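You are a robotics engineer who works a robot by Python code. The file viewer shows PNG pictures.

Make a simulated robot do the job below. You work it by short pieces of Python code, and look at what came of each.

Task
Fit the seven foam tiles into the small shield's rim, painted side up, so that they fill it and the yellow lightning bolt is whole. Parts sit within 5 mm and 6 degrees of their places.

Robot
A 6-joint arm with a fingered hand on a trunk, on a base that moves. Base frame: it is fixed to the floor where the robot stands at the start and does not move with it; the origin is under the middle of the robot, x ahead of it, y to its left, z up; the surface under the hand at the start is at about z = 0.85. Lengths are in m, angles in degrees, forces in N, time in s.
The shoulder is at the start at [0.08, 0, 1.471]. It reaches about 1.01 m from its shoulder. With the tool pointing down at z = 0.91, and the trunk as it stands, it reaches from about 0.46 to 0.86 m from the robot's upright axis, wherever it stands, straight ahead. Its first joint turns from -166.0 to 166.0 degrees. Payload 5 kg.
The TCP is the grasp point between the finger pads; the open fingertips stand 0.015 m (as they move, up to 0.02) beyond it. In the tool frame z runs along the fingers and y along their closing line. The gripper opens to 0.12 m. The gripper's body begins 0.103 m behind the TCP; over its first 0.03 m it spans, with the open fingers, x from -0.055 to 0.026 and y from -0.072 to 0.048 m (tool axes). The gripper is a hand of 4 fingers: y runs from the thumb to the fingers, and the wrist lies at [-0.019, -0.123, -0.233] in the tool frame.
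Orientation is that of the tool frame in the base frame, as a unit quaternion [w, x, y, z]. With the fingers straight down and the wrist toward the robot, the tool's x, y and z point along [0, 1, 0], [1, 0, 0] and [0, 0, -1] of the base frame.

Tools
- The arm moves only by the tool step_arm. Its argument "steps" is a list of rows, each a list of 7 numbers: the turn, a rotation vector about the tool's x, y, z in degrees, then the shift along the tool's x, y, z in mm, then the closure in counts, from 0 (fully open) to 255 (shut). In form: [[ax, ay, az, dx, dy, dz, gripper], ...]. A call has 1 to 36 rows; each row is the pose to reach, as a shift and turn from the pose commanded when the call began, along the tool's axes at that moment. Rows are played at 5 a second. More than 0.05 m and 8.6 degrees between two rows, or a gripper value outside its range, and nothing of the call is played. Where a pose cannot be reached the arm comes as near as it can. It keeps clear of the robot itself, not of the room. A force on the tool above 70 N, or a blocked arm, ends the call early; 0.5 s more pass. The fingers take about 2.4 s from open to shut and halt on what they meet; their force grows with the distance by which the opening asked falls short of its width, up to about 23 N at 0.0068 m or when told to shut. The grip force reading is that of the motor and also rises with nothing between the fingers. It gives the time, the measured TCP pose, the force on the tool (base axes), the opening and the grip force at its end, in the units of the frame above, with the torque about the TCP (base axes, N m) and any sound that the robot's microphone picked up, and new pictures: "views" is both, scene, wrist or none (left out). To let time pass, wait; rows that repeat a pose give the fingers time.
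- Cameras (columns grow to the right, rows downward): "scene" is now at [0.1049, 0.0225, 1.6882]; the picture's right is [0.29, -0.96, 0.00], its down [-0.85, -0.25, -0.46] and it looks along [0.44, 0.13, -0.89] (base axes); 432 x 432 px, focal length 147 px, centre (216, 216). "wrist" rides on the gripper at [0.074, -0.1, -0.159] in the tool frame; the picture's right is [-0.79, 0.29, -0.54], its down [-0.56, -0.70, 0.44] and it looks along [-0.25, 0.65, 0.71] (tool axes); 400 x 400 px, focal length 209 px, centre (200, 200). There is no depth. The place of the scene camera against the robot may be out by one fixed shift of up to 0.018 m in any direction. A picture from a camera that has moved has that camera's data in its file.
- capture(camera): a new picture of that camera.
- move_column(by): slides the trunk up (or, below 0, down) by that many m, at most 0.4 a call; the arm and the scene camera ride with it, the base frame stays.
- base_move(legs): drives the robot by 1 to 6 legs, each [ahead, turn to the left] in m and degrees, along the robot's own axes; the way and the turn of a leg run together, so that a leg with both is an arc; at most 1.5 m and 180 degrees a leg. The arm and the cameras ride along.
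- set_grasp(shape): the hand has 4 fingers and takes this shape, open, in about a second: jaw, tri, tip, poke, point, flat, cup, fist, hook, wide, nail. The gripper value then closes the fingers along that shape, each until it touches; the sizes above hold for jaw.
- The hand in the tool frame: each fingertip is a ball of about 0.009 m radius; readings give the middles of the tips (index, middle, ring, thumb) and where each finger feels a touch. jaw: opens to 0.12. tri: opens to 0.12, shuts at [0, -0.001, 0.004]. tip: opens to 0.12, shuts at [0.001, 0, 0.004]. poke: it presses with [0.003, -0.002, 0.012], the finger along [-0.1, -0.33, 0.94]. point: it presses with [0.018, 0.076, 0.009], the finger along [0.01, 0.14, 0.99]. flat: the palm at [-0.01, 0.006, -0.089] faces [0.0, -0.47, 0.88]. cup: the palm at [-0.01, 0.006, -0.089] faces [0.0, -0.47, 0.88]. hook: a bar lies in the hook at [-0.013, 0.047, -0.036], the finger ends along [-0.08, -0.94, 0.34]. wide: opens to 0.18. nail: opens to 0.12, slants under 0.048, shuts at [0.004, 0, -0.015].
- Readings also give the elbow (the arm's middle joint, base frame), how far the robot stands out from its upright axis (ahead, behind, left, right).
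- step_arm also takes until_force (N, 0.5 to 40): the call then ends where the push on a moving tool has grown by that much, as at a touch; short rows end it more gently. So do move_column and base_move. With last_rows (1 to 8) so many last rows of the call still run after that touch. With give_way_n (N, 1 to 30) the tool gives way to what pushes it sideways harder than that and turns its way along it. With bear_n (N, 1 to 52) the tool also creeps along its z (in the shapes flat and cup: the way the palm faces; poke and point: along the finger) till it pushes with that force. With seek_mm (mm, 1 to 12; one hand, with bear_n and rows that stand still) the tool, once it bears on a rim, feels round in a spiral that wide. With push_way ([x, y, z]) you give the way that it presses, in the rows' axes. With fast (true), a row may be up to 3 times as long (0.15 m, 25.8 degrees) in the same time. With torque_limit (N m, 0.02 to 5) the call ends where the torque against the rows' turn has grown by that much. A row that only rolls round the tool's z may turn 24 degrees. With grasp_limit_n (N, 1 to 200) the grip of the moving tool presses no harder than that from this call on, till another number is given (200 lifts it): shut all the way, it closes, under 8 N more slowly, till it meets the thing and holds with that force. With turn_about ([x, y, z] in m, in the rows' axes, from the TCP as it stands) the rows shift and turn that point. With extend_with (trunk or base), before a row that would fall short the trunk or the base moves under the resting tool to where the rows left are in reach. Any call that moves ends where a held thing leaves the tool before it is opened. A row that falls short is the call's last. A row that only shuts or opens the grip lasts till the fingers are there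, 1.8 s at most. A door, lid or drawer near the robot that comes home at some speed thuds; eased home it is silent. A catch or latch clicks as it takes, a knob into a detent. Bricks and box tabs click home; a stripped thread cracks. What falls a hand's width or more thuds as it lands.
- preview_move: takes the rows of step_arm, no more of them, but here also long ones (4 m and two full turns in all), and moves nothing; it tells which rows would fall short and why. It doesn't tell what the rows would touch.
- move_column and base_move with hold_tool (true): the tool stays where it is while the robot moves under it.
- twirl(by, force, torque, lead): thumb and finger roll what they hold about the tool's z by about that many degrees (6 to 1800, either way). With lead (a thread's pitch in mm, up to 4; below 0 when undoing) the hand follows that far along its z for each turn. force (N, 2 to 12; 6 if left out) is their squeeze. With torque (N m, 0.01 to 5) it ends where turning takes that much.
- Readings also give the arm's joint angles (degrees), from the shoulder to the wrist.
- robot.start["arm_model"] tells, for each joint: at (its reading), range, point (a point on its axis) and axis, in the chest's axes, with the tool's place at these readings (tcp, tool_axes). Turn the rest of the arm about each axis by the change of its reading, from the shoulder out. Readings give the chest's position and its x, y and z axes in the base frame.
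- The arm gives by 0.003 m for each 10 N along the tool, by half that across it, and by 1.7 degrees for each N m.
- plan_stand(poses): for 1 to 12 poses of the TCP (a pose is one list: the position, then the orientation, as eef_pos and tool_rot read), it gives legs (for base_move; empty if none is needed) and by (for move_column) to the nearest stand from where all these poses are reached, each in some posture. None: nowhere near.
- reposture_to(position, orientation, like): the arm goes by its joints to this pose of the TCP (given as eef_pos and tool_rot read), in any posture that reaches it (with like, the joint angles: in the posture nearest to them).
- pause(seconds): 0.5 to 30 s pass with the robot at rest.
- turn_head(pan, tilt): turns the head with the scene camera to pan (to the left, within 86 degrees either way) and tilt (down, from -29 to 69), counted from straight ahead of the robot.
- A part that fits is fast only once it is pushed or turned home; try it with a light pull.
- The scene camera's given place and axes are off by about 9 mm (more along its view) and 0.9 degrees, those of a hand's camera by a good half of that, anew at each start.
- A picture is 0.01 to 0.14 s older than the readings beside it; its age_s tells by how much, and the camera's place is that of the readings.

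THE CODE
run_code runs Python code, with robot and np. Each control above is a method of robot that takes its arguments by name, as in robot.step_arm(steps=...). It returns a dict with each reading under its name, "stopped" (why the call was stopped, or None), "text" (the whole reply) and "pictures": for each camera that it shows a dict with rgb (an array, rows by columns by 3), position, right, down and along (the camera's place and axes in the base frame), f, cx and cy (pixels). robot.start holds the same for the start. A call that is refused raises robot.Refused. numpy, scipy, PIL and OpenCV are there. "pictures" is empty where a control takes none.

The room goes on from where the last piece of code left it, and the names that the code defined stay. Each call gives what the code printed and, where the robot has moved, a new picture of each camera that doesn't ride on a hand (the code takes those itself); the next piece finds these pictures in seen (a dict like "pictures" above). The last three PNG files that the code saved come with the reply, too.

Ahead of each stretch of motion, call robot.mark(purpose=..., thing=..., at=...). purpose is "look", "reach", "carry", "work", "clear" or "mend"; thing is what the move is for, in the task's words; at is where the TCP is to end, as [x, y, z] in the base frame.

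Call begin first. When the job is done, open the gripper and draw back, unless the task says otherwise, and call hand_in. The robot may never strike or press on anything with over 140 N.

Request:
begin()

```text
The code runs in /workdir/runs/start0.
clock: 0.0
eef_pos: [0.6717, 0.2425, 1.1774]
tool_rot: [0.0, 0.707, 0.707, -0.001]
wrist_force: [-0.2, 0.0, -0.1]
torque: [0.01, 0.04, 0.0]
opening: 0.1197
finger_force: 0.2
shape: jaw
fingertips: [[0.0077, 0.0676, 0.0037], [-0.0137, 0.0689, 0.0044], [-0.0367, 0.0697, 0.0004], [-0.0002, -0.0687, 0.0017]]
joint angles: [-25.5, 37.2, 0.0, 104.1, -15.6, -106.4, 16.3]
elbow: [0.3294, 0.1201, 1.1697]
trunk travel left (down, up): [-0.75, 0.09]
robot x, y, heading: [-0.0027, -0.0016, 0.0]
stands out: [0.764, 0.296, 0.338, 0.338]
chest position: [0.0003, 0.0001, 1.4707]
chest axes: [[1.0, 0.0, -0.0001], [0.0, 1.0, -0.0001], [0.0001, 0.0001, 1.0]]
head pan, tilt: [16.7, 62.5]
at 0 s; pictures: scene
```

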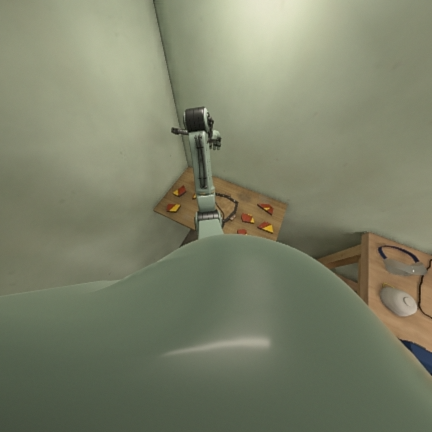

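```python
from PIL import Image
import json
print({k:(v if k!='pictures' else None) for k,v in robot.start.items()})
s=robot.capture(camera='scene'); w=robot.capture(camera='wrist')
print(s.keys())
def sv(p,name,scale=3,box=None):
    im=Image.fromarray(p['rgb'])
    if box: im=im.crop(box)
    im=im.resize((im.width*scale,im.height*scale),Image.BICUBIC); im.save(name)
ps=s['pictures']['scene']; pw=w['pictures']['wrist']
sv(ps,'s.png',7,(140,140,300,260)); sv(pw,'w.png',3)
for p in (ps,pw): print({k:v for k,v in p.items() if k!='rgb'})
```

```text
{'stopped': None, 'text': 'clock: 0.0\neef_pos: [0.6717, 0.2425, 1.1774]\ntool_rot: [0.0, 0.707, 0.707, -0.001]\nwrist_force: [-0.2, 0.0, -0.1]\ntorque: [0.01, 0.04, 0.0]\nopening: 0.1197\nfinger_force: 0.2\nshape: jaw\nfingertips: [[0.0077, 0.0676, 0.0037], [-0.0137, 0.0689, 0.0044], [-0.0367, 0.0697, 0.0004], [-0.0002, -0.0687, 0.0017]]\njoint angles: [-25.5, 37.2, 0.0, 104.1, -15.6, -106.4, 16.3]\nelbow: [0.3294, 0.1201, 1.1697]\ntrunk travel left (down, up): [-0.75, 0.09]\nrobot x, y, heading: [-0.0027, -0.0016, 0.0]\nstands out: [0.764, 0.296, 0.338, 0.338]\nchest position: [0.0003, 0.0001, 1.4707]\nchest axes: [[1.0, 0.0, -0.0001], [0.0, 1.0, -0.0001], [0.0001, 0.0001, 1.0]]\nhead pan, tilt: [16.7, 62.5]', 'clock': 0.0, 'eef_pos': [0.6717, 0.2425, 1.1774], 'tool_rot': [0.0, 0.707, 0.707, -0.001], 'wrist_force': [-0.2, 0.0, -0.1], 'torque': [0.01, 0.04, 0.0], 'opening': 0.1197, 'finger_force': 0.2, 'shape': 'jaw', 'fingertips': [[0.0077, 0.0676, 0.0037], [-0.0137, 0.0689, 0.0044], [-0.0367, 0.0697, 0.0004], [-0.0002, -0.0687, 0.0017]], 'joint angles': [-25.5, 37.2, 0.0, 104.1, -15.6, -106.4, 16.3], 'elbow': [0.3294, 0.1201, 1.1697], 'trunk travel left (down, up)': [-0.75, 0.09], 'robot x, y, heading': [-0.0027, -0.0016, 0.0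], 'stands out': [0.764, 0.296, 0.338, 0.338], 'chest position': [0.0003, 0.0001, 1.4707], 'chest axes': [[1.0, 0.0, -0.0001], [0.0, 1.0, -0.0001], [0.0001, 0.0001, 1.0]], 'head pan, tilt': [16.7, 62.5], 'pictures': None, 'arm_model': {'at': [-25.46, 37.15, 0.0, 104.1, -15.63, -106.43, 16.3], 'range': [[-164.0, 164.0], [-66.0, 124.0], [0.0, 0.0], [2.0, 147.0], [-164.0, 164.0], [-115.0, 115.0], [-172.0, 172.0]], 'point': [[0.0798, -0.0001, 0.1051], [0.0798, -0.0001, 0.0001], [0.1465, 0.0316, -0.0973], [0.3297, 0.1189, -0.301], [0.4185, 0.1611, -0.2404], [0.549, 0.2233, -0.0601], [0.5912, 0.2233, -0.116]], 'axis': [[0.0001, 0.0001, -1.0], [0.4299, -0.9029, 0.0], [0.0, 0.0, 0.0], [0.4299, -0.9029, 0.0], [0.5651, 0.269, 0.78], [0.2242, -0.9598, 0.1686], [0.6018, 0.0003, -0.7986]], 'slides': [False, False, False, False, False, False, False], 'tcp': [0.672, 0.2428, -0.2931], 'tool_axes': [[-0.0001, 1.0, 0.0003], [1.0, 0.0001, 0.0], [0.0, 0.0003, -1.0]]}}
dict_keys(['stopped', 'text', 'taken', 'pictures'])
{'position': array([0.1049, 0.0225, 1.6882]), 'right': array([ 2.870e-01, -9.579e-01,  1.000e-04]), 'down': array([-0.8498, -0.2546, -0.4615]), 'along': array([ 0.4421,  0.1324, -0.8872]), 'f': 147.3, 'cx': 216.0, 'cy': 216.0, 'age_s': 0.111}
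{'position': array([0.5711, 0.3161, 1.3366]), 'right': array([ 0.2874, -0.7893,  0.5427]), 'down': array([-0.7007, -0.5596, -0.4427]), 'along': array([ 0.6531, -0.2529, -0.7138]), 'f': 208.6, 'cx': 200.0, 'cy': 200.0, 'age_s': 0.14}
at 0 s; pictures: s.png, w.png
```

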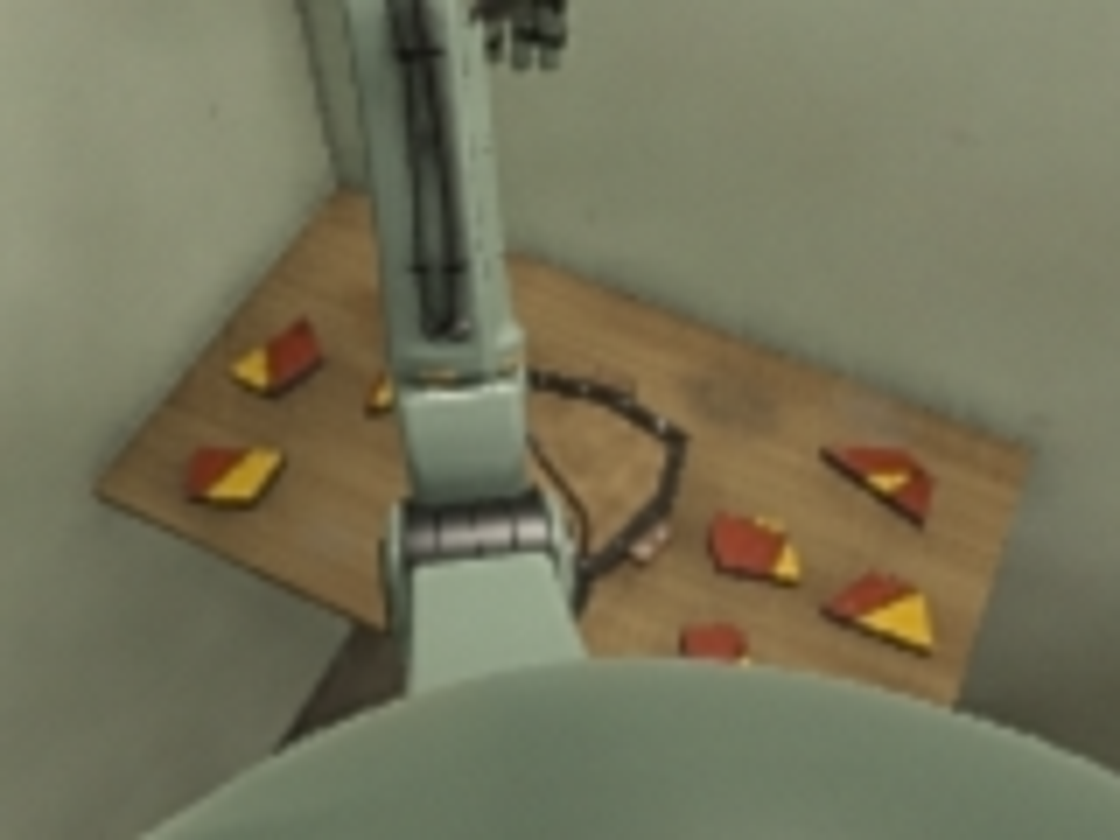

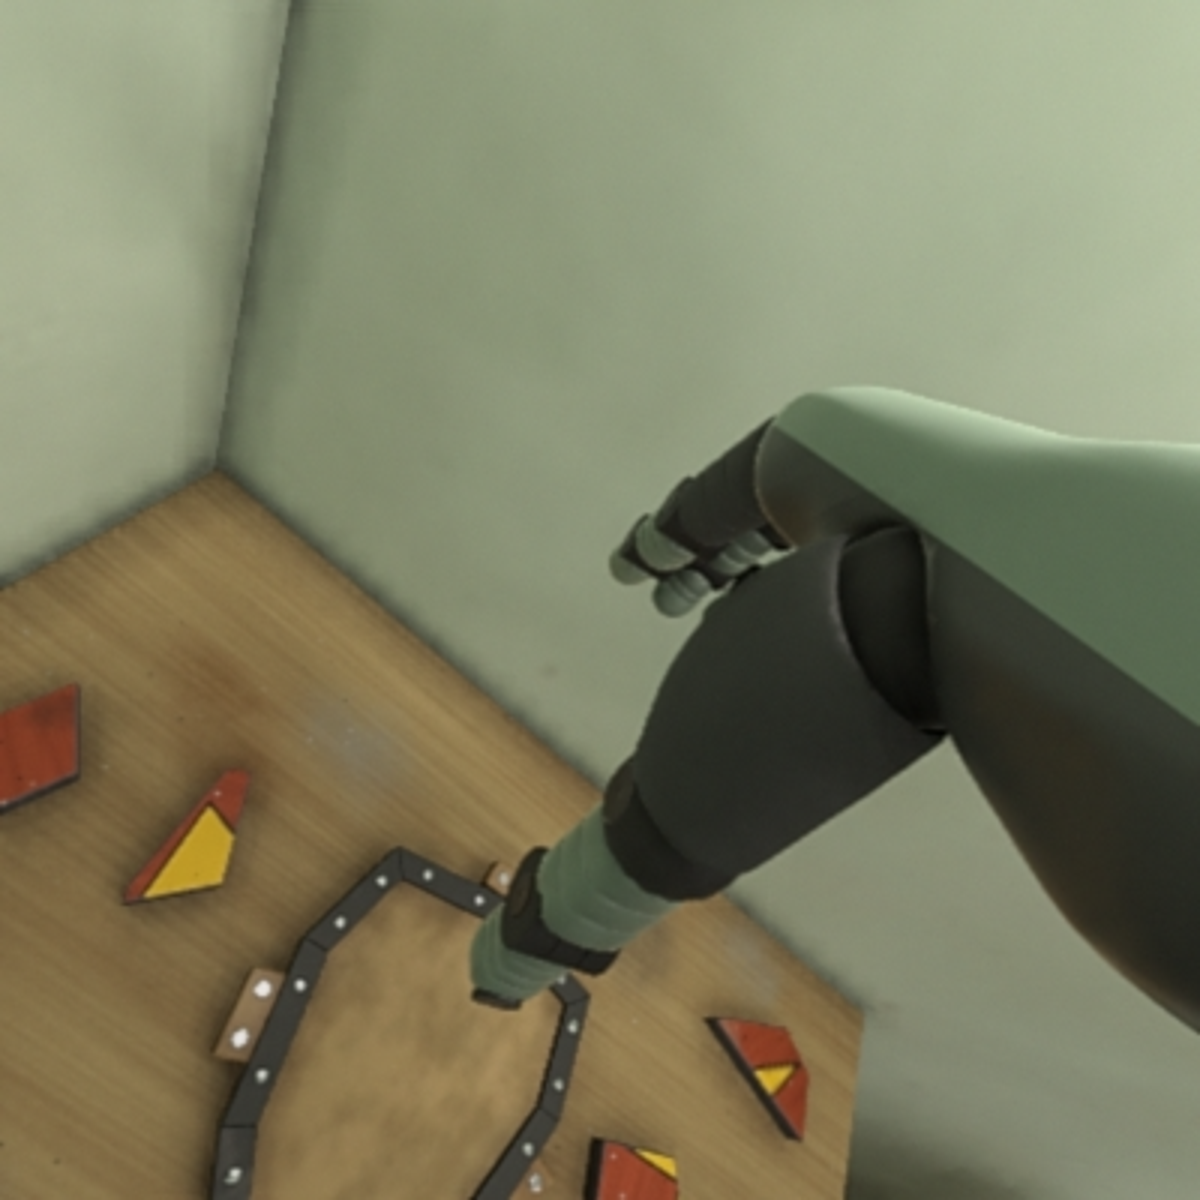

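```python
import cv2
from scipy.spatial.transform import Rotation as Rot
def proj(p,P):
    d=np.asarray(P)-p['position']
    z=d@p['along']
    return np.stack([p['cx']+p['f']*(d@p['right'])/z, p['cy']+p['f']*(d@p['down'])/z],-1)
def back(p,uv,z):
    uv=np.asarray(uv,float)
    d=p['along']+((uv[...,0:1]-p['cx'])/p['f'])*p['right']+((uv[...,1:2]-p['cy'])/p['f'])*p['down']
    t=(z-p['position'][2])/d[...,2:3]
    return p['position']+t*d
def ortho(p,z,x0=0.35,x1=1.0,y0=-0.35,y1=0.75,res=0.001,grid=0.05):
    xs=np.arange(x1,x0,-res); ys=np.arange(y1,y0,-res)
    X,Y=np.meshgrid(xs,ys,indexing='ij')
    P=np.stack([X,Y,np.full_like(X,z)],-1)
    uv=proj(p,P).astype(np.float32)-0.5
    im=cv2.remap(p['rgb'],uv[...,0],uv[...,1],cv2.INTER_CUBIC)
    im[((P-p['position'])@p['along'])<0]=0
    if grid:
        for x in np.arange(np.ceil(x0/grid)*grid,x1,grid):
            r=int(round((x1-x)/res)); cv2.line(im,(0,r),(8,r),(255,255,255),1); cv2.putText(im,'%.2f'%x,(10,r+4),0,0.4,(255,255,255),1)
        for y in np.arange(np.ceil(y0/grid)*grid,y1,grid):
            c=int(round((y1-y)/res)); cv2.line(im,(c,0),(c,8),(255,255,255),1); cv2.putText(im,'%.2f'%y,(c-15,20),0,0.4,(255,255,255),1)
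            for x in np.arange(np.ceil(x0/grid)*grid,x1,grid):
                cv2.circle(im,(c,int(round((x1-x)/res))),1,(0,255,255),-1)
    return im
Image.fromarray(ortho(ps,0.86)).save('os.png'); Image.fromarray(ortho(pw,0.86)).save('ow.png')
```

```text
at 0 s; pictures: os.png, ow.png
```

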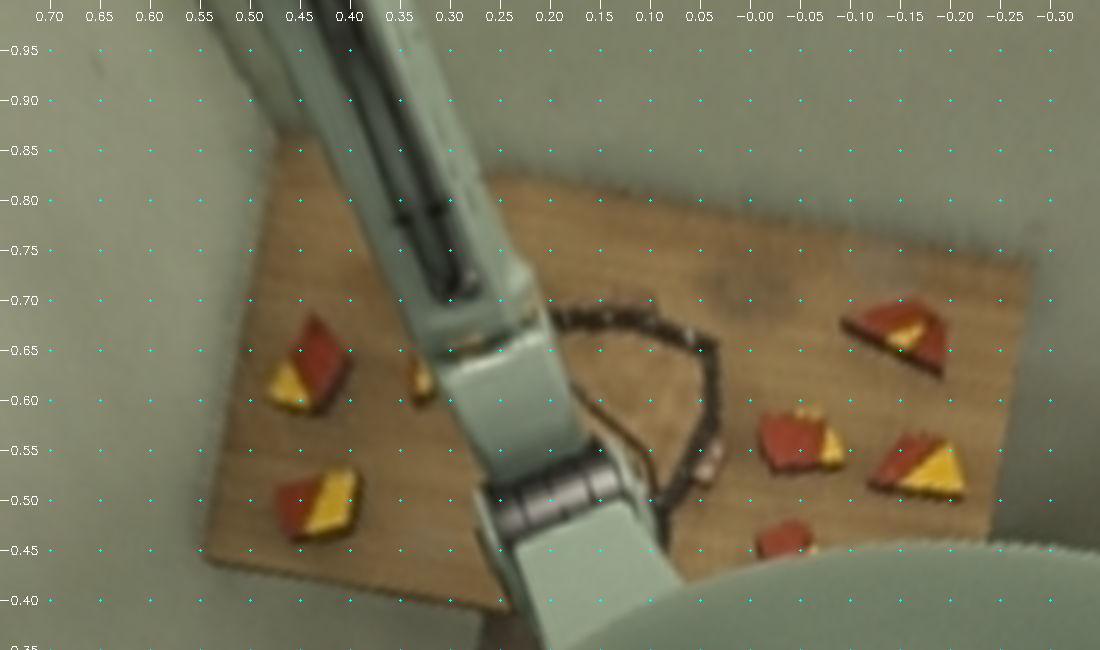

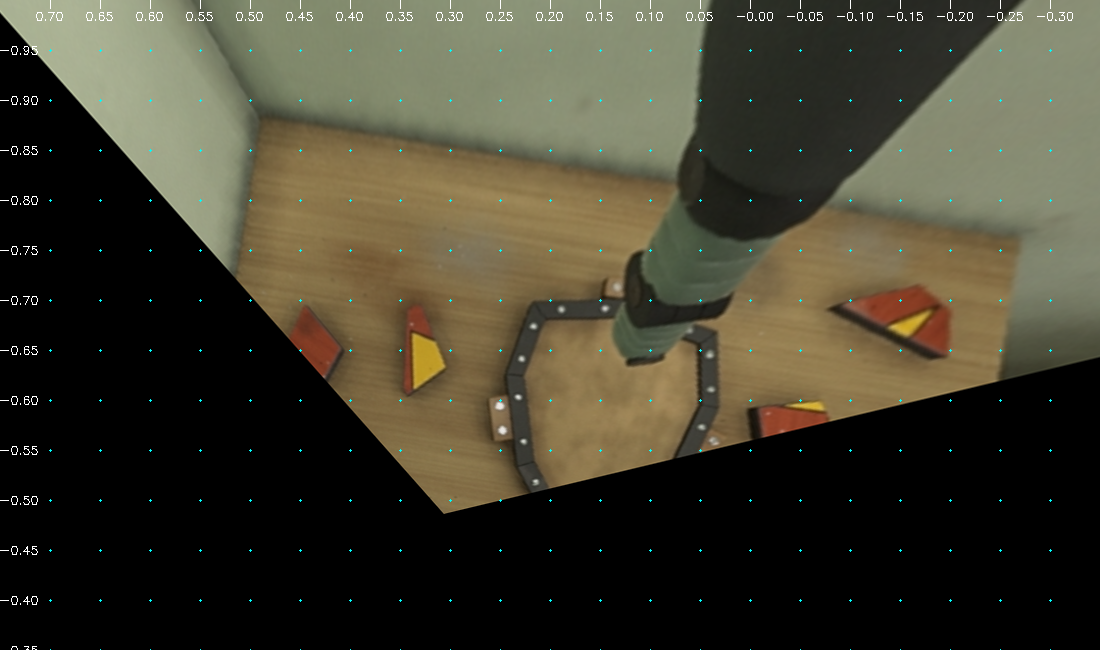

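```python
from scipy.optimize import least_squares
import pickle,time
AM=robot.start['arm_model']
Q0=np.array(AM['at']); RNG=np.array(AM['range']); PT=np.array(AM['point']); AX=np.array(AM['axis'])
TCP0=np.array(AM['tcp']); R0=np.array(AM['tool_axes']).T
u_,s_,vt_=np.linalg.svd(R0); R0=u_@vt_
JI=[0,1,3,4,5,6]
def rodr(a,t):
    a=a/np.linalg.norm(a); K=np.array([[0,-a[2],a[1]],[a[2],0,-a[0]],[-a[1],a[0],0]])
    return np.eye(3)+np.sin(t)*K+(1-np.cos(t))*K@K
def fk(q,chest=np.array([0,0,1.4707]),full=False):
    R=np.eye(3); t=np.zeros(3); pts=[]; axs=[]
    for i in range(7):
        pts.append(R@PT[i]+t+chest)
        if i==2: axs.append(np.zeros(3)); continue
        axs.append(R@AX[i]/np.linalg.norm(AX[i]))
        Ri=rodr(AX[i],np.radians(q[i]-Q0[i])); ti=PT[i]-Ri@PT[i]
        t=R@ti+t; R=R@Ri
    if full: return R@TCP0+t+chest,R@R0,np.array(pts),np.array(axs)
    return R@TCP0+t+chest,R@R0
def ik(p,R,q0,chest=np.array([0,0,1.4707]),it=60):
    q=np.array(q0,float)
    for k in range(it):
        pp,RR,pts,axs=fk(q,chest,True)
        e=np.r_[p-pp,0.3*Rot.from_matrix(R@RR.T).as_rotvec()]
        if np.linalg.norm(e)<1e-4: break
        J=np.array([np.r_[np.cross(axs[i],pp-pts[i]),0.3*axs[i]] for i in JI]).T
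        dq=J.T@np.linalg.solve(J@J.T+1e-4*np.eye(6),e)
        m=np.abs(dq).max()
        if m>0.3: dq*=0.3/m
        q[JI]+=np.degrees(dq); q=np.clip(q,RNG[:,0],RNG[:,1])
    return q,np.linalg.norm(e)
RD=np.array([[0,1,0],[1,0,0],[0,0,-1.]]).T
def Rz(a): return Rot.from_euler('z',a,degrees=True).as_matrix()
def Ryaw(a): return Rz(a)@RD     # tool y points along heading a
for nm,xy in dict(A=(0.63,0.44),B=(0.49,0.43),C=(0.65,0.33),rim=(0.59,0.14),D=(0.56,-0.04),E=(0.45,-0.03),F=(0.67,-0.15),G=(0.53,-0.17)).items():
  for cz in (1.4707,1.56):
    ch=np.array([0,0,cz]); out=[]
    for z in (0.865,0.93):
        p=np.array([*xy,z]); qs,e=ik(p,Ryaw(0),Q0,ch); rg=[]
        for sg in (-1,1):
            q=qs; last=None
            for a in range(0,200,5):
                q,e=ik(p,Ryaw(sg*a),q,ch)
                if e>1e-3: break
                last=sg*a
            rg.append(last)
        out.append(rg)
    print(nm,cz,out,np.round(qs))
```

```text
A 1.4707 [[-30, 90], [-45, 105]] [-45.  34.   0.  65. -26. -72.  47.]
A 1.56 [[None, None], [-20, 80]] [-45.  36.   0.  46. -30. -57.  56.]
B 1.4707 [[-75, 150], [-95, 170]] [-55.  18.   0.  89. -30. -85.  52.]
B 1.56 [[-45, 120], [-65, 140]] [-55.  18.   0.  76. -31. -72.  59.]
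C 1.4707 [[-60, 100], [-75, 115]] [-35.  25.   0.  79. -21. -74.  35.]
C 1.56 [[-30, 70], [-50, 95]] [-35.  25.   0.  65. -23. -60.  41.]
rim 1.4707 [[-150, 185], [-80, 125]] [-17.   5.   0. 107. -11. -77.  16.]
rim 1.56 [[-105, 120], [-140, 155]] [-17.   3.   0.  94. -12. -62.  19.]
D 1.4707 [[-115, 120], [-95, 90]] [  9.  -1.   0. 114.   6. -77.  -9.]
D 1.56 [[-160, 135], [-130, 150]] [  9.  -3.   0. 101.   6. -62. -11.]
E 1.4707 [[-100, 95], [-85, 75]] [ 11. -16.   0. 129.   7. -76. -11.]
E 1.56 [[-135, 140], [-105, 105]] [ 11. -18.   0. 115.   8. -61. -13.]
F 1.4707 [[-125, 80], [-145, 100]] [ 20.  18.   0.  90.  12. -73. -20.]
F 1.56 [[-100, 50], [-120, 75]] [ 20.  17.   0.  76.  14. -59. -23.]
G 1.4707 [[-130, 105], [-110, 75]] [ 30.   2.   0. 112.  18. -81. -28.]
G 1.56 [[-180, 120], [-145, 130]] [ 30.  -0.   0.  99.  19. -66. -33.]
at 0 s; pictures: none, as the robot has not moved
```

```python
def q2R(q): return Rot.from_quat([q[1],q[2],q[3],q[0]]).as_matrix()
def R2q(R):
    q=Rot.from_matrix(R).as_quat(); return [q[3],q[0],q[1],q[2]]
st=robot.start
Rt=q2R(st['tool_rot']); pt=np.array(st['eef_pos'])
CAMP=Rt.T@(pw['position']-pt); CAMR=Rt.T@np.array([pw['right'],pw['down'],pw['along']]).T
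print(CAMP,CAMR.T)
def camat(p,R):
    C=R@CAMR
    return dict(position=p+R@CAMP,right=C[:,0],down=C[:,1],along=C[:,2],f=208.6,cx=200.,cy=200.)
hand=np.zeros((400,400),np.uint8)
cv2.fillPoly(hand,[np.array([(400,145),(285,125),(255,138),(203,185),(218,210),(200,265),(172,285),(155,320),(160,338),(205,328),(245,298),(315,248),(360,310),(400,342)])],1)
free=np.pad(1-hand,1); dist=(cv2.distanceTransform(free,cv2.DIST_L2,5)-cv2.distanceTransform(1-free,cv2.DIST_L2,5))[1:-1,1:-1]
from scipy.ndimage import map_coordinates
from scipy.optimize import minimize
def circ(c,r,n=8): return [(c[0]+r*np.cos(a),c[1]+r*np.sin(a),0.86) for a in np.arange(n)*2*np.pi/n]
TL=np.array(circ((0.64,0.44),0.06)+circ((0.5,0.43),0.06)+circ((0.65,0.33),0.055))
TR_=np.array(circ((0.57,-0.045),0.055)+circ((0.45,-0.035),0.06)+circ((0.68,-0.14),0.06)+circ((0.54,-0.165),0.06))
TM=np.array([(0.71,0.22,.86),(0.67,0.03,.86),(0.72,0.13,.86),(0.59,0.02,.86),(0.62,0.25,.86),(0.52,0.24,.86),(0.44,0.15,.86),(0.48,0.07,.86),(0.46,0.2,.86),(0.6,0.14,.86)])
def posefrom(x): return np.array(x[:3]), Rot.from_rotvec(np.radians([x[4],x[5],0])).as_matrix()@Ryaw(x[3])
def viewcost(x,T,verbose=False):
    p,R=posefrom(x); c=camat(p,R); uv=proj(c,T)
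    uc=np.clip(uv,0,399); m=map_coordinates(dist,[uc[:,1],uc[:,0]],order=1)-np.linalg.norm(uv-uc,axis=1)
    J=np.stack([proj(c,T+[1e-3,0,0])-uv,proj(c,T+[0,1e-3,0])-uv],-1)
    res=1/np.linalg.svd(J,compute_uv=False)[:,1]
    if verbose: print('res',res.min(),res.mean(),res.max(),'margin',m.min(),'cam',c['position'])
    return 0.5*res.mean()+0.5*res.max()+0.02*np.sum(np.maximum(0,10-m)**2)+1e3*max(0,0.98-p[2])**2*10+(x[4]**2+x[5]**2)*1e-4+x[3]**2*2e-5
rng=np.random.default_rng(0)
for nm,T in (('L',TL),('M',TM),('R',TR_)):
    res=[]
    for k in range(10):
        x0=np.r_[T.mean(0)[:2]+rng.normal(0,.06,2),1.05,rng.uniform(-60,60),rng.normal(0,10,2)]
        sc=np.array([.01,.01,.01,3,3,3])
        r=minimize(lambda y:viewcost(y*sc,T),x0/sc,method='BFGS',options=dict(maxiter=80)); res.append((r.fun,r.x*sc))
    res.sort(key=lambda a:a[0])
    for f,x in res[:4]:
        p,R=posefrom(x); q,e=ik(p,R,Q0); print(nm,round(f,2),np.round(x,3),np.round(q),round(e,4)); viewcost(x,T,True)
```

```text
[ 0.07337485 -0.10082515 -0.15916149] [[-0.79006711  0.28663289 -0.54198901]
 [-0.55897257 -0.70007257  0.44448172]
 [-0.25189078  0.65410922  0.71323252]]
L 2.21 [ 0.553  0.332  1.05   7.409 -6.437 12.907] [ -38.   28.    0.   99.  -16. -108.   22.] 0.0
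res 1.3038680613911013 1.8734967479785922 2.494596312067741 margin 13.485140800476074 cam [0.48112679 0.41049281 1.22169385]
L 3.74 [  0.49    0.469   1.021  59.471 -13.673 -39.611] [-62.  14.   0. 101. -35. -66. -13.] 0.0
res 0.9745691525539695 2.6894294966531387 4.22322166570491 margin 8.727810859680176 cam [0.29688175 0.44614577 1.07790359]
L 5.85 [  0.536   0.387   1.05  -43.788   5.408   2.147] [ -50.   33.    0.   88.  -36. -115.   77.] 0.0064
res 1.3381827631161778 1.8564247635927469 2.623246042713838 margin -3.1816585063934326 cam [0.52026412 0.49460596 1.22073078]
L 14.09 [  0.597   0.394   1.055 -58.387   5.329   7.537] [ -45.   48.    0.   62.  -30. -115.   90.] 0.0107
res 1.3737118775208141 1.780642067129799 2.4018087191324478 margin -10.698278427124023 cam [0.62845259 0.50340497 1.22189877]
M 2.35 [  0.631   0.086   1.05   68.196 -14.066   2.621] [  -3.   30.    0.   96.   21. -112.  -56.] 0.0
res 1.3746554838014937 1.8498677708353555 2.4915543131395257 margin 8.148306846618652 cam [0.53288196 0.06119572 1.22504023]
M 2.56 [  0.62    0.073   1.081 -46.128   8.564  19.142] [ -12.   33.    0.   98.  -23. -115.   41.] 0.0728
res 1.402603936468958 1.7494169520274219 2.1380601097457577 margin 4.861769676208496 cam [0.65925584 0.171238   1.25290001]
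M 3.59 [  0.683   0.246   1.181  17.03  -18.379  12.038] [ -27.   49.    0.   84.  -17. -114.   -5.] 0.0
res 1.737030572473422 2.235717552037695 2.9041519423506905 margin 3.041933298110962 cam [0.59931053 0.33846869 1.34019201]
M 8.3 [  0.607   0.192   1.016 129.847 -17.812 -21.299] [ -20.   32.    0.   88.   12. -115. -106.] 0.0245
res 1.2965767372716592 1.614587480260754 1.944734013277466 margin -7.475945472717285 cam [0.55122201 0.12161019 1.19695629]
R 2.05 [  0.495  -0.157   1.079 -48.718  10.755  21.369] [  16.   22.    0.  120.  -20. -115.   15.] 0.1161
res 1.4275686668822112 1.7519263438134165 2.144758907349027 margin 14.733842849731445 cam [ 0.54636025 -0.06423454  1.25173653]
R 2.46 [ 0.566 -0.244  1.167 -3.813  3.534 32.054] [  28.   46.    0.   93.    4. -115.  -21.] 0.1393
res 1.9484697851653472 2.2010698726636604 2.5011906254751852 margin 9.785852432250977 cam [ 0.57109567 -0.17536889  1.35684667]
R 2.48 [  0.494  -0.08    1.107 -59.615  -1.488  30.029] [  -5.   27.    0.  114.  -54. -115.   13.] 0.1662
res 1.3270156218502633 1.8632252373337868 2.62897671795365 margin 8.114418983459473 cam [0.58371103 0.04813368 1.23535184]
R 2.74 [  0.6    -0.042   1.141 -32.846 -16.704  18.285] [  -9.   30.    0.  109.  -43. -115.    5.] 0.0362
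res 1.5128158844361146 2.2115338231708432 3.1055163658767553 margin 10.193714141845703 cam [0.60161178 0.11610028 1.26620891]
at 0 s; pictures: none, as the robot has not moved
```

```python
def yawtilt(R):
    z=R[:,2]; ax=np.cross([0,0,-1.],z); s=np.linalg.norm(ax); ang=np.arctan2(s,-z[2])
    rv=ax/s*ang if s>1e-9 else np.zeros(3)
    Ry=Rot.from_rotvec(-rv).as_matrix()@R
    return np.degrees(np.arctan2(Ry[1,1],Ry[0,1])),np.degrees(rv[:2])
def qx(y):
    q=np.zeros(7); q[JI]=y; p,R=fk(q); a,t=yawtilt(R); return np.r_[p,a,t]
bnds=[(-90,90),(-30,60),(40,135),(-70,70),(-110,-30),(-120,120)]
LOOK={}
for nm,T in (('L',TL),('M',TM),('R',TR_)):
    res=[]
    for k in range(14):
        x0=np.r_[T.mean(0)[:2]+rng.normal(0,.05,2)+[-0.05,0],1.05,rng.uniform(-40,70),rng.normal(0,8,2)]
        q,e=ik(*posefrom(x0),Q0)
        r=minimize(lambda y:viewcost(qx(y),T),np.clip(q[JI],[b[0] for b in bnds],[b[1] for b in bnds]),method='L-BFGS-B',bounds=bnds,options=dict(maxiter=150,eps=1e-3)); res.append((r.fun,r.x))
    res.sort(key=lambda a:a[0]); LOOK[nm]=[qx(y) for f,y in res]
    for f,y in res[:4]:
        x=qx(y); print(nm,round(f,2),np.round(x,3),np.round(y)); viewcost(x,T,True)
```

```text
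L 1.56 [  0.619   0.291   0.98  -31.664  18.695  21.06 ] [ -26.   32.   81.   -6. -104.   58.]
res 1.1723239769078002 1.3541773862670212 1.575558269106791 margin 9.952298164367676 cam [0.63805389 0.34731819 1.17300046]
L 1.57 [  0.622   0.285   0.98  -31.236  20.086  21.43 ] [ -25.   32.   81.   -4. -103.   57.]
res 1.192550467057493 1.3603232170168524 1.5584470212347177 margin 9.812524795532227 cam [0.64175328 0.33638518 1.17430019]
L 1.58 [  0.646   0.301   0.98  -21.771  17.381  24.646] [-25.  37.  72.  -1. -99.  48.]
res 1.205709678214736 1.380150200092092 1.5760669654305717 margin 9.983366966247559 cam [0.65759629 0.35136073 1.17522337]
L 1.58 [  0.603   0.294   0.98  -32.744  18.222  17.463] [ -29.   28.   86.   -9. -104.   60.]
res 1.1331339750467966 1.3545545937600547 1.6335337605316707 margin 9.967950820922852 cam [0.61214571 0.35295383 1.17284436]
M 1.57 [  0.621   0.031   0.98  -30.268  21.139  19.472] [   2.   23.   96.    2. -106.   32.]
res 1.1993406346445383 1.3693244421310462 1.5600090038504015 margin 9.899730682373047 cam [0.63295915 0.07794122 1.17648155]
M 1.57 [ 6.2600e-01  2.8000e-02  9.8000e-01 -2.9530e+01  2.1377e+01  2.1678e+01] [   2.   25.   92.    3. -107.   31.]
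res 1.2217840077180362 1.375145822928292 1.54141033699675 margin 9.936460494995117 cam [0.64351707 0.07406613 1.17601634]
M 1.65 [ 5.5100e-01  3.2000e-02  9.8000e-01 -3.2180e+01  2.0319e+01  1.7396e+01] [   1.   13.  111.    0. -110.   34.]
res 1.2170679309054169 1.4234822561329241 1.7009917246892403 margin 9.910613059997559 cam [0.55968883 0.08384827 1.17543618]
M 1.71 [  0.524   0.039   0.98  -38.469  22.488  13.458] [  -0.    8.  117.   -1. -110.   41.]
res 1.235795944234163 1.456091429002457 1.7611333404934395 margin 9.917717933654785 cam [0.53346857 0.08825065 1.17560535]
R 1.66 [  0.531  -0.202   0.98  -43.083  24.258  14.958] [  30.   18.  103.    5. -110.   18.]
res 1.17789324954412 1.4033590269140896 1.6824719624768625 margin 9.868264198303223 cam [ 0.55438966 -0.15604958  1.17528863]
R 1.66 [  0.529  -0.196   0.98  -43.302  22.978  14.975] [  29.   18.  104.    3. -110.   18.]
res 1.160338465581421 1.4006145890153068 1.6977629822714735 margin 9.879873275756836 cam [ 0.55256143 -0.14594753  1.174099  ]
R 1.68 [  0.514  -0.17    0.98  -50.357  18.319  12.465] [  23.   13.  112.   -5. -110.   26.]
res 1.0998671103821602 1.3991297729989212 1.7615097801612292 margin 9.902304649353027 cam [ 0.54398225 -0.10124139  1.16766022]
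R 1.68 [  0.512  -0.167   0.98  -50.876  17.853  12.33 ] [  22.   12.  112.   -6. -110.   26.]
res 1.0952367203892357 1.400028099871086 1.768720892858767 margin 9.942794799804688 cam [ 0.54338017 -0.09725334  1.16688941]
at 0 s; pictures: none, as the robot has not moved
```

```python
from scipy.spatial.transform import Slerp
from scipy.ndimage import gaussian_filter1d
LAST=robot.start; GRIP=0; VIEWS=[]
def cur(): return np.array(LAST['eef_pos']),q2R(LAST['tool_rot'])
def torows(poses,ref=None):
    p0,R0_=ref if ref is not None else cur()
    return [[*np.round(Rot.from_matrix(R0_.T@R).as_rotvec(degrees=True),3).tolist(),*np.round(R0_.T@(p-p0)*1000,2).tolist(),int(round(g))] for p,R,g in poses]
def mkpath(wps,start=None,vl=0.04,va=7.5,smooth=0.6,g0=None):
    # wps: (p,R,g[,vl]); returns poses, one a row, eased at both ends with rounded corners
    p0,R0_=start if start is not None else cur()
    P=[p0]; Rs=[R0_]; G=[GRIP if g0 is None else g0]; T=[0.]
    for w in wps:
        v=w[3] if len(w)>3 else vl
        d=max(np.linalg.norm(np.array(w[0])-P[-1])/v,np.degrees(Rot.from_matrix(Rs[-1].T@w[1]).magnitude())/va,abs(w[2]-G[-1])/30,1e-3)
        P.append(np.array(w[0],float)); Rs.append(w[1]); G.append(w[2]); T.append(T[-1]+d)
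    T=np.array(T); pad=2.0*smooth; n=max(1,int(np.ceil(T[-1]+pad*1.2))); 
    tt=np.arange(-4,T[-1]+4,0.02); tc=np.clip(tt,0,T[-1])
    Pd=np.stack([np.interp(tc,T,np.array(P)[:,k]) for k in range(3)],1); Gd=np.interp(tc,T,G)
    Qd=Slerp(T,Rot.from_matrix(Rs))(tc).as_quat()
    for i in range(1,len(Qd)):
        if Qd[i]@Qd[i-1]<0: Qd[i]*=-1
    sg=smooth/0.02; Pd=gaussian_filter1d(Pd,sg,axis=0,mode='nearest'); Qd=gaussian_filter1d(Qd,sg,axis=0,mode='nearest')
    ts=np.linspace(-pad*0.6,T[-1]+pad*0.6,n+1)[1:]; idx=np.searchsorted(tt,ts)
    out=[(Pd[i],Rot.from_quat(Qd[i]).as_matrix(),Gd[i]) for i in idx]
    out[-1]=(P[-1],Rs[-1],G[-1])
    return out
def show(r):
    print({k:r.get(k) for k in ('stopped','clock','eef_pos','wrist_force','opening','finger_force','joint angles')},'yaw/tilt',[np.round(a,1) for a in yawtilt(q2R(r['tool_rot']))])
def addview(r,name=None,pic=None):
    p=pic if pic is not None else r['pictures']['wrist']
    v=dict(p); v.update(name=name,tp=np.array(r['eef_pos']),tR=q2R(r['tool_rot']),opening=r['opening'],tips=r['fingertips'],shape=r['shape']); VIEWS.append(v); return v
def snap(name,n=4):
    ims=[robot.capture(camera='wrist')['pictures']['wrist'] for _ in range(n)]
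    p=dict(ims[-1]); p['rgb']=np.mean([i['rgb'] for i in ims],0).round().astype(np.uint8)
    p['same']=bool((ims[0]['rgb']==ims[-1]['rgb']).all())
    return addview(LAST,name,p)
def play(poses,**kw):
    global LAST,GRIP
    rows=torows(poses); assert len(rows)<=36,len(rows)
    r=robot.step_arm(steps=rows,**kw); LAST=r; GRIP=rows[-1][6]; show(r); return r
def prev(poses):
    r=robot.preview_move(steps=torows(poses)); print(len(poses),r['text'][:600])
addview(robot.start,'start',pw)
pL,RL=posefrom([0.605,0.29,0.98,-32,19,18])
path=mkpath([(pL,RL,0)]); prev(path)
robot.mark(purpose='look',thing='foam tiles left of the rim',at=pL.tolist())
r=play(path); print(r['text'])
v=snap('L'); print(v['same']); sv(v,'w.png',3)
```

```text
7 every row is in reach
fingertips at the last pose, as now bent (base frame): [[0.662, 0.268, 0.949], [0.65, 0.249, 0.945], [0.64, 0.229, 0.947], [0.551, 0.323, 1.008]]
{'stopped': None, 'clock': 1.9, 'eef_pos': [0.6059, 0.2887, 0.9804], 'wrist_force': [0.5, 0.0, -0.9], 'opening': 0.1196, 'finger_force': 0.1, 'joint angles': [-27.3, 28.5, 0.0, 86.6, -7.0, -103.6, 59.0]} yaw/tilt [np.float64(-31.9), array([19.1, 18.2])]
clock: 1.9
eef_pos: [0.6059, 0.2887, 0.9804]
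tool_rot: [-0.221, 0.851, 0.473, -0.057]
wrist_force: [0.5, 0.0, -0.9]
torque: [-0.02, -0.01, -0.02]
opening: 0.1196
finger_force: 0.1
shape: jaw
fingertips: [[0.0077, 0.0676, 0.0037], [-0.0137, 0.0689, 0.0044], [-0.0367, 0.0697, 0.0004], [-0.0002, -0.0687, 0.0017]]
joint angles: [-27.3, 28.5, 0.0, 86.6, -7.0, -103.6, 59.0]
elbow: [0.2809, 0.1033, 1.129]
joints allow a turn about the tool's z of: [30.0, -140.0]
trunk travel left (down, up): [-0.75, 0.09]
robot x, y, heading: [-0.0027, -0.0016, 0.0]
stands out: [0.691, 0.296, 0.364, 0.338]
chest position: [0.0002, -0.0, 1.4707]
chest axes: [[1.0, 0.0, 0.0], [0.0, 1.0, 0.0], [0.0, 0.0, 1.0]]
head pan, tilt: [16.7, 62.5]
False
at 2 s; pictures: scene, w.png
```

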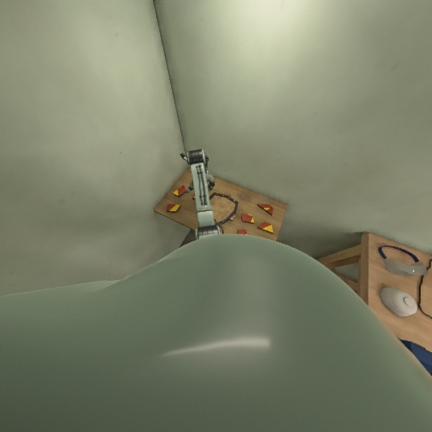

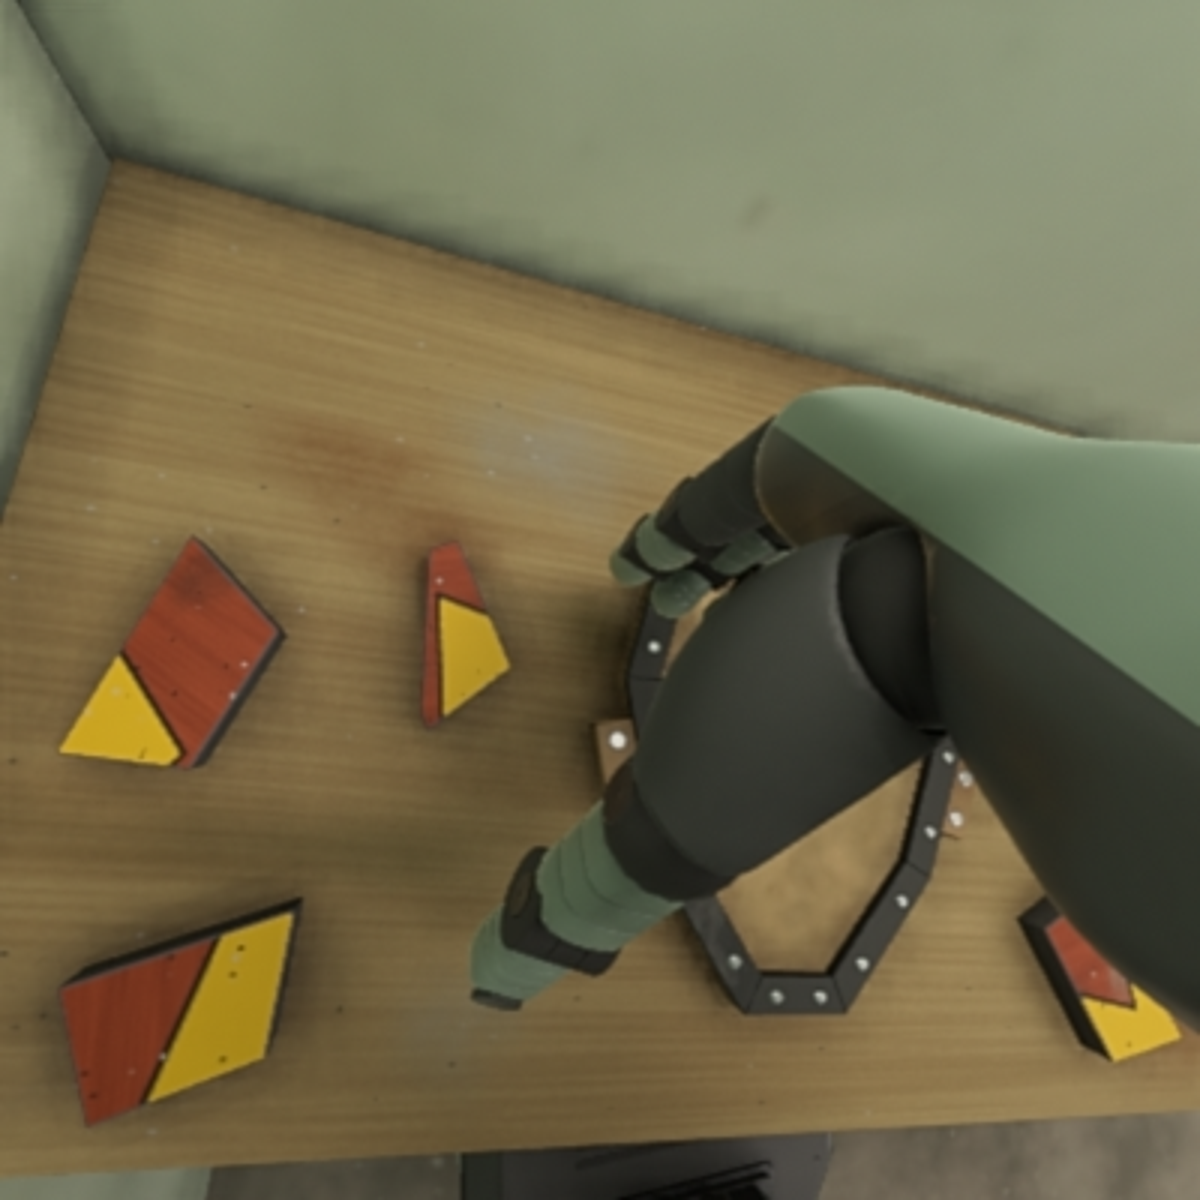

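```python
pM,RM=posefrom([0.60,0.025,0.98,-31,21,18])
viewcost([0.60,0.025,0.98,-31,21,18],TM,True)
path=mkpath([(pM,RM,0)]); prev(path)
robot.mark(purpose='look',thing="shield's rim",at=pM.tolist())
r=play(path)
v=snap('M'); sv(v,'w.png',3)
```

```text
res 1.189303884587945 1.37217808302934 1.5909247134320559 margin 4.190403461456299 cam [0.60828638 0.07341717 1.17613535]
9 every row is in reach
fingertips at the last pose, as now bent (base frame): [[0.656, 0.005, 0.948], [0.644, -0.013, 0.944], [0.634, -0.033, 0.945], [0.544, 0.058, 1.009]]
{'stopped': None, 'clock': 4.1, 'eef_pos': [0.5995, 0.0257, 0.9807], 'wrist_force': [-0.1, -0.3, 0.1], 'opening': 0.1196, 'finger_force': 0.0, 'joint angles': [2.3, 19.1, 0.0, 101.3, 1.8, -107.1, 32.3]} yaw/tilt [np.float64(-31.0), array([21. , 17.9])]
at 4 s; pictures: scene, w.png
```

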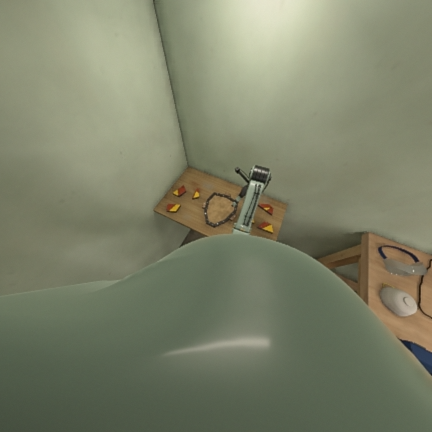

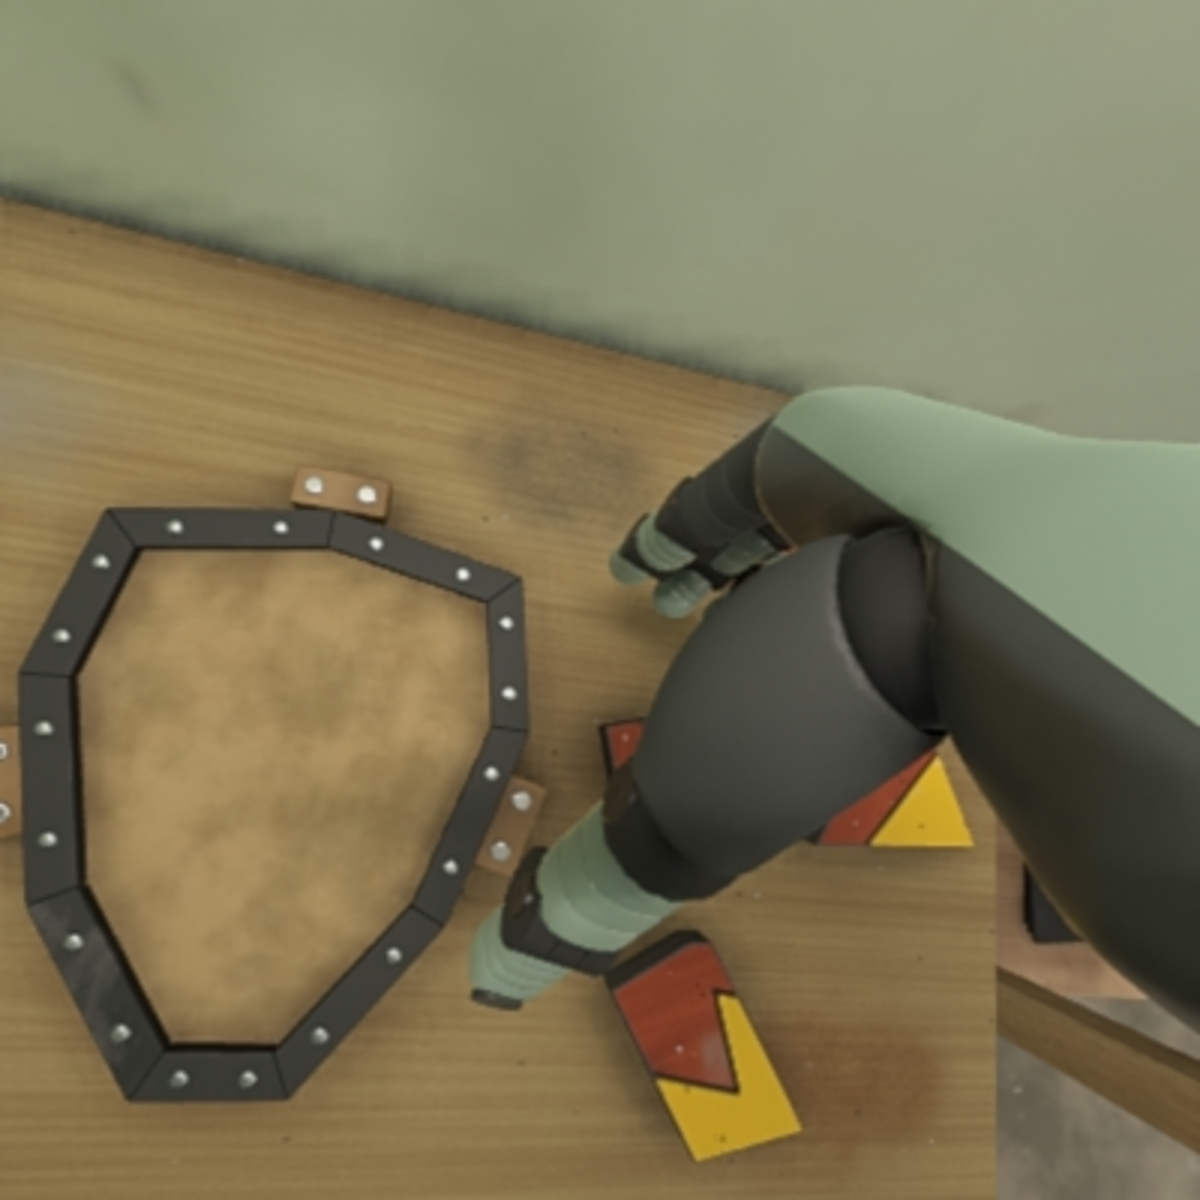

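```python
xR=[0.53,-0.20,0.98,-43,23,15]
pR,RR=posefrom(xR); viewcost(xR,TR_,True)
path=mkpath([(pR,RR,0)]); prev(path)
robot.mark(purpose='look',thing="foam tiles right of the rim",at=pR.tolist())
r=play(path)
v=snap('R'); sv(v,'w.png',3)
```

```text
res 1.1565724680296534 1.3963269302309769 1.6927459648861491 margin 6.2027130126953125 cam [ 0.55350172 -0.1499463   1.17448459]
8 every row is in reach
fingertips at the last pose, as now bent (base frame): [[0.579, -0.232, 0.947], [0.565, -0.247, 0.943], [0.55, -0.265, 0.945], [0.482, -0.157, 1.009]]
{'stopped': None, 'clock': 6.2, 'eef_pos': [0.5289, -0.2011, 0.9791], 'wrist_force': [0.3, -0.3, -0.4], 'opening': 0.1196, 'finger_force': 0.1, 'joint angles': [29.4, 17.8, 0.0, 103.5, 3.7, -109.6, 17.3]} yaw/tilt [np.float64(-43.0), array([23.1, 14.8])]
at 6 s; pictures: scene, w.png
```

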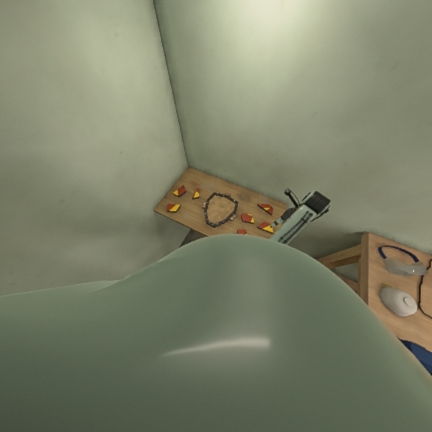

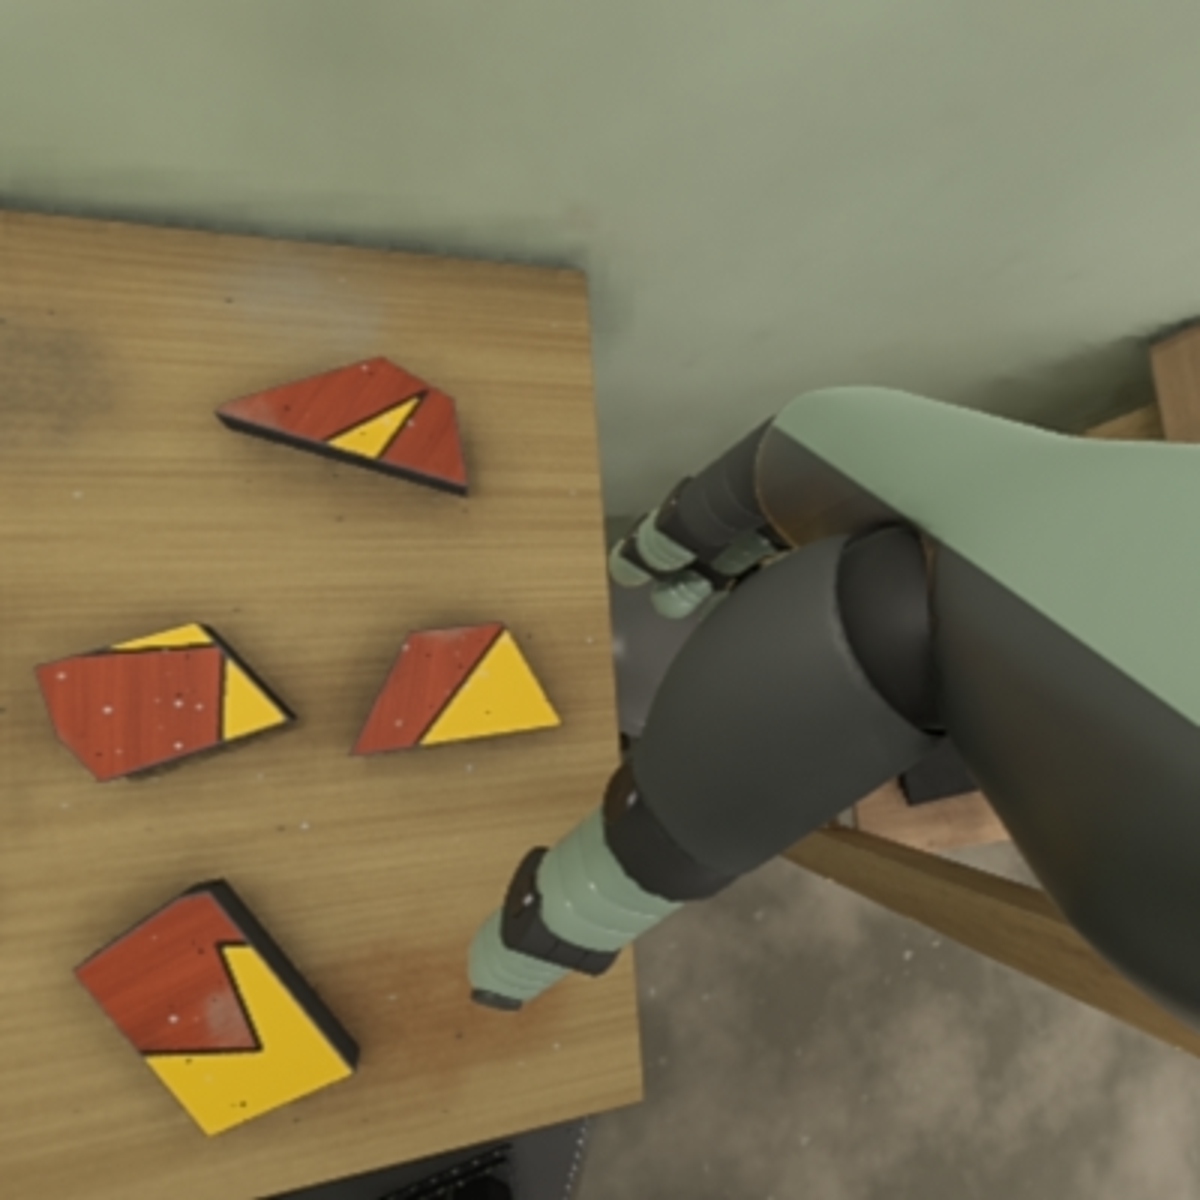

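```python
VD={v['name']:v for v in VIEWS}
sv(VD['R'],'a.png',8,(0,195,130,390)); sv(VD['L'],'b.png',8,(10,170,180,260)); sv(VD['M'],'c.png',7,(0,150,190,375))
```

```text
at 6 s; pictures: a.png, b.png, c.png
```

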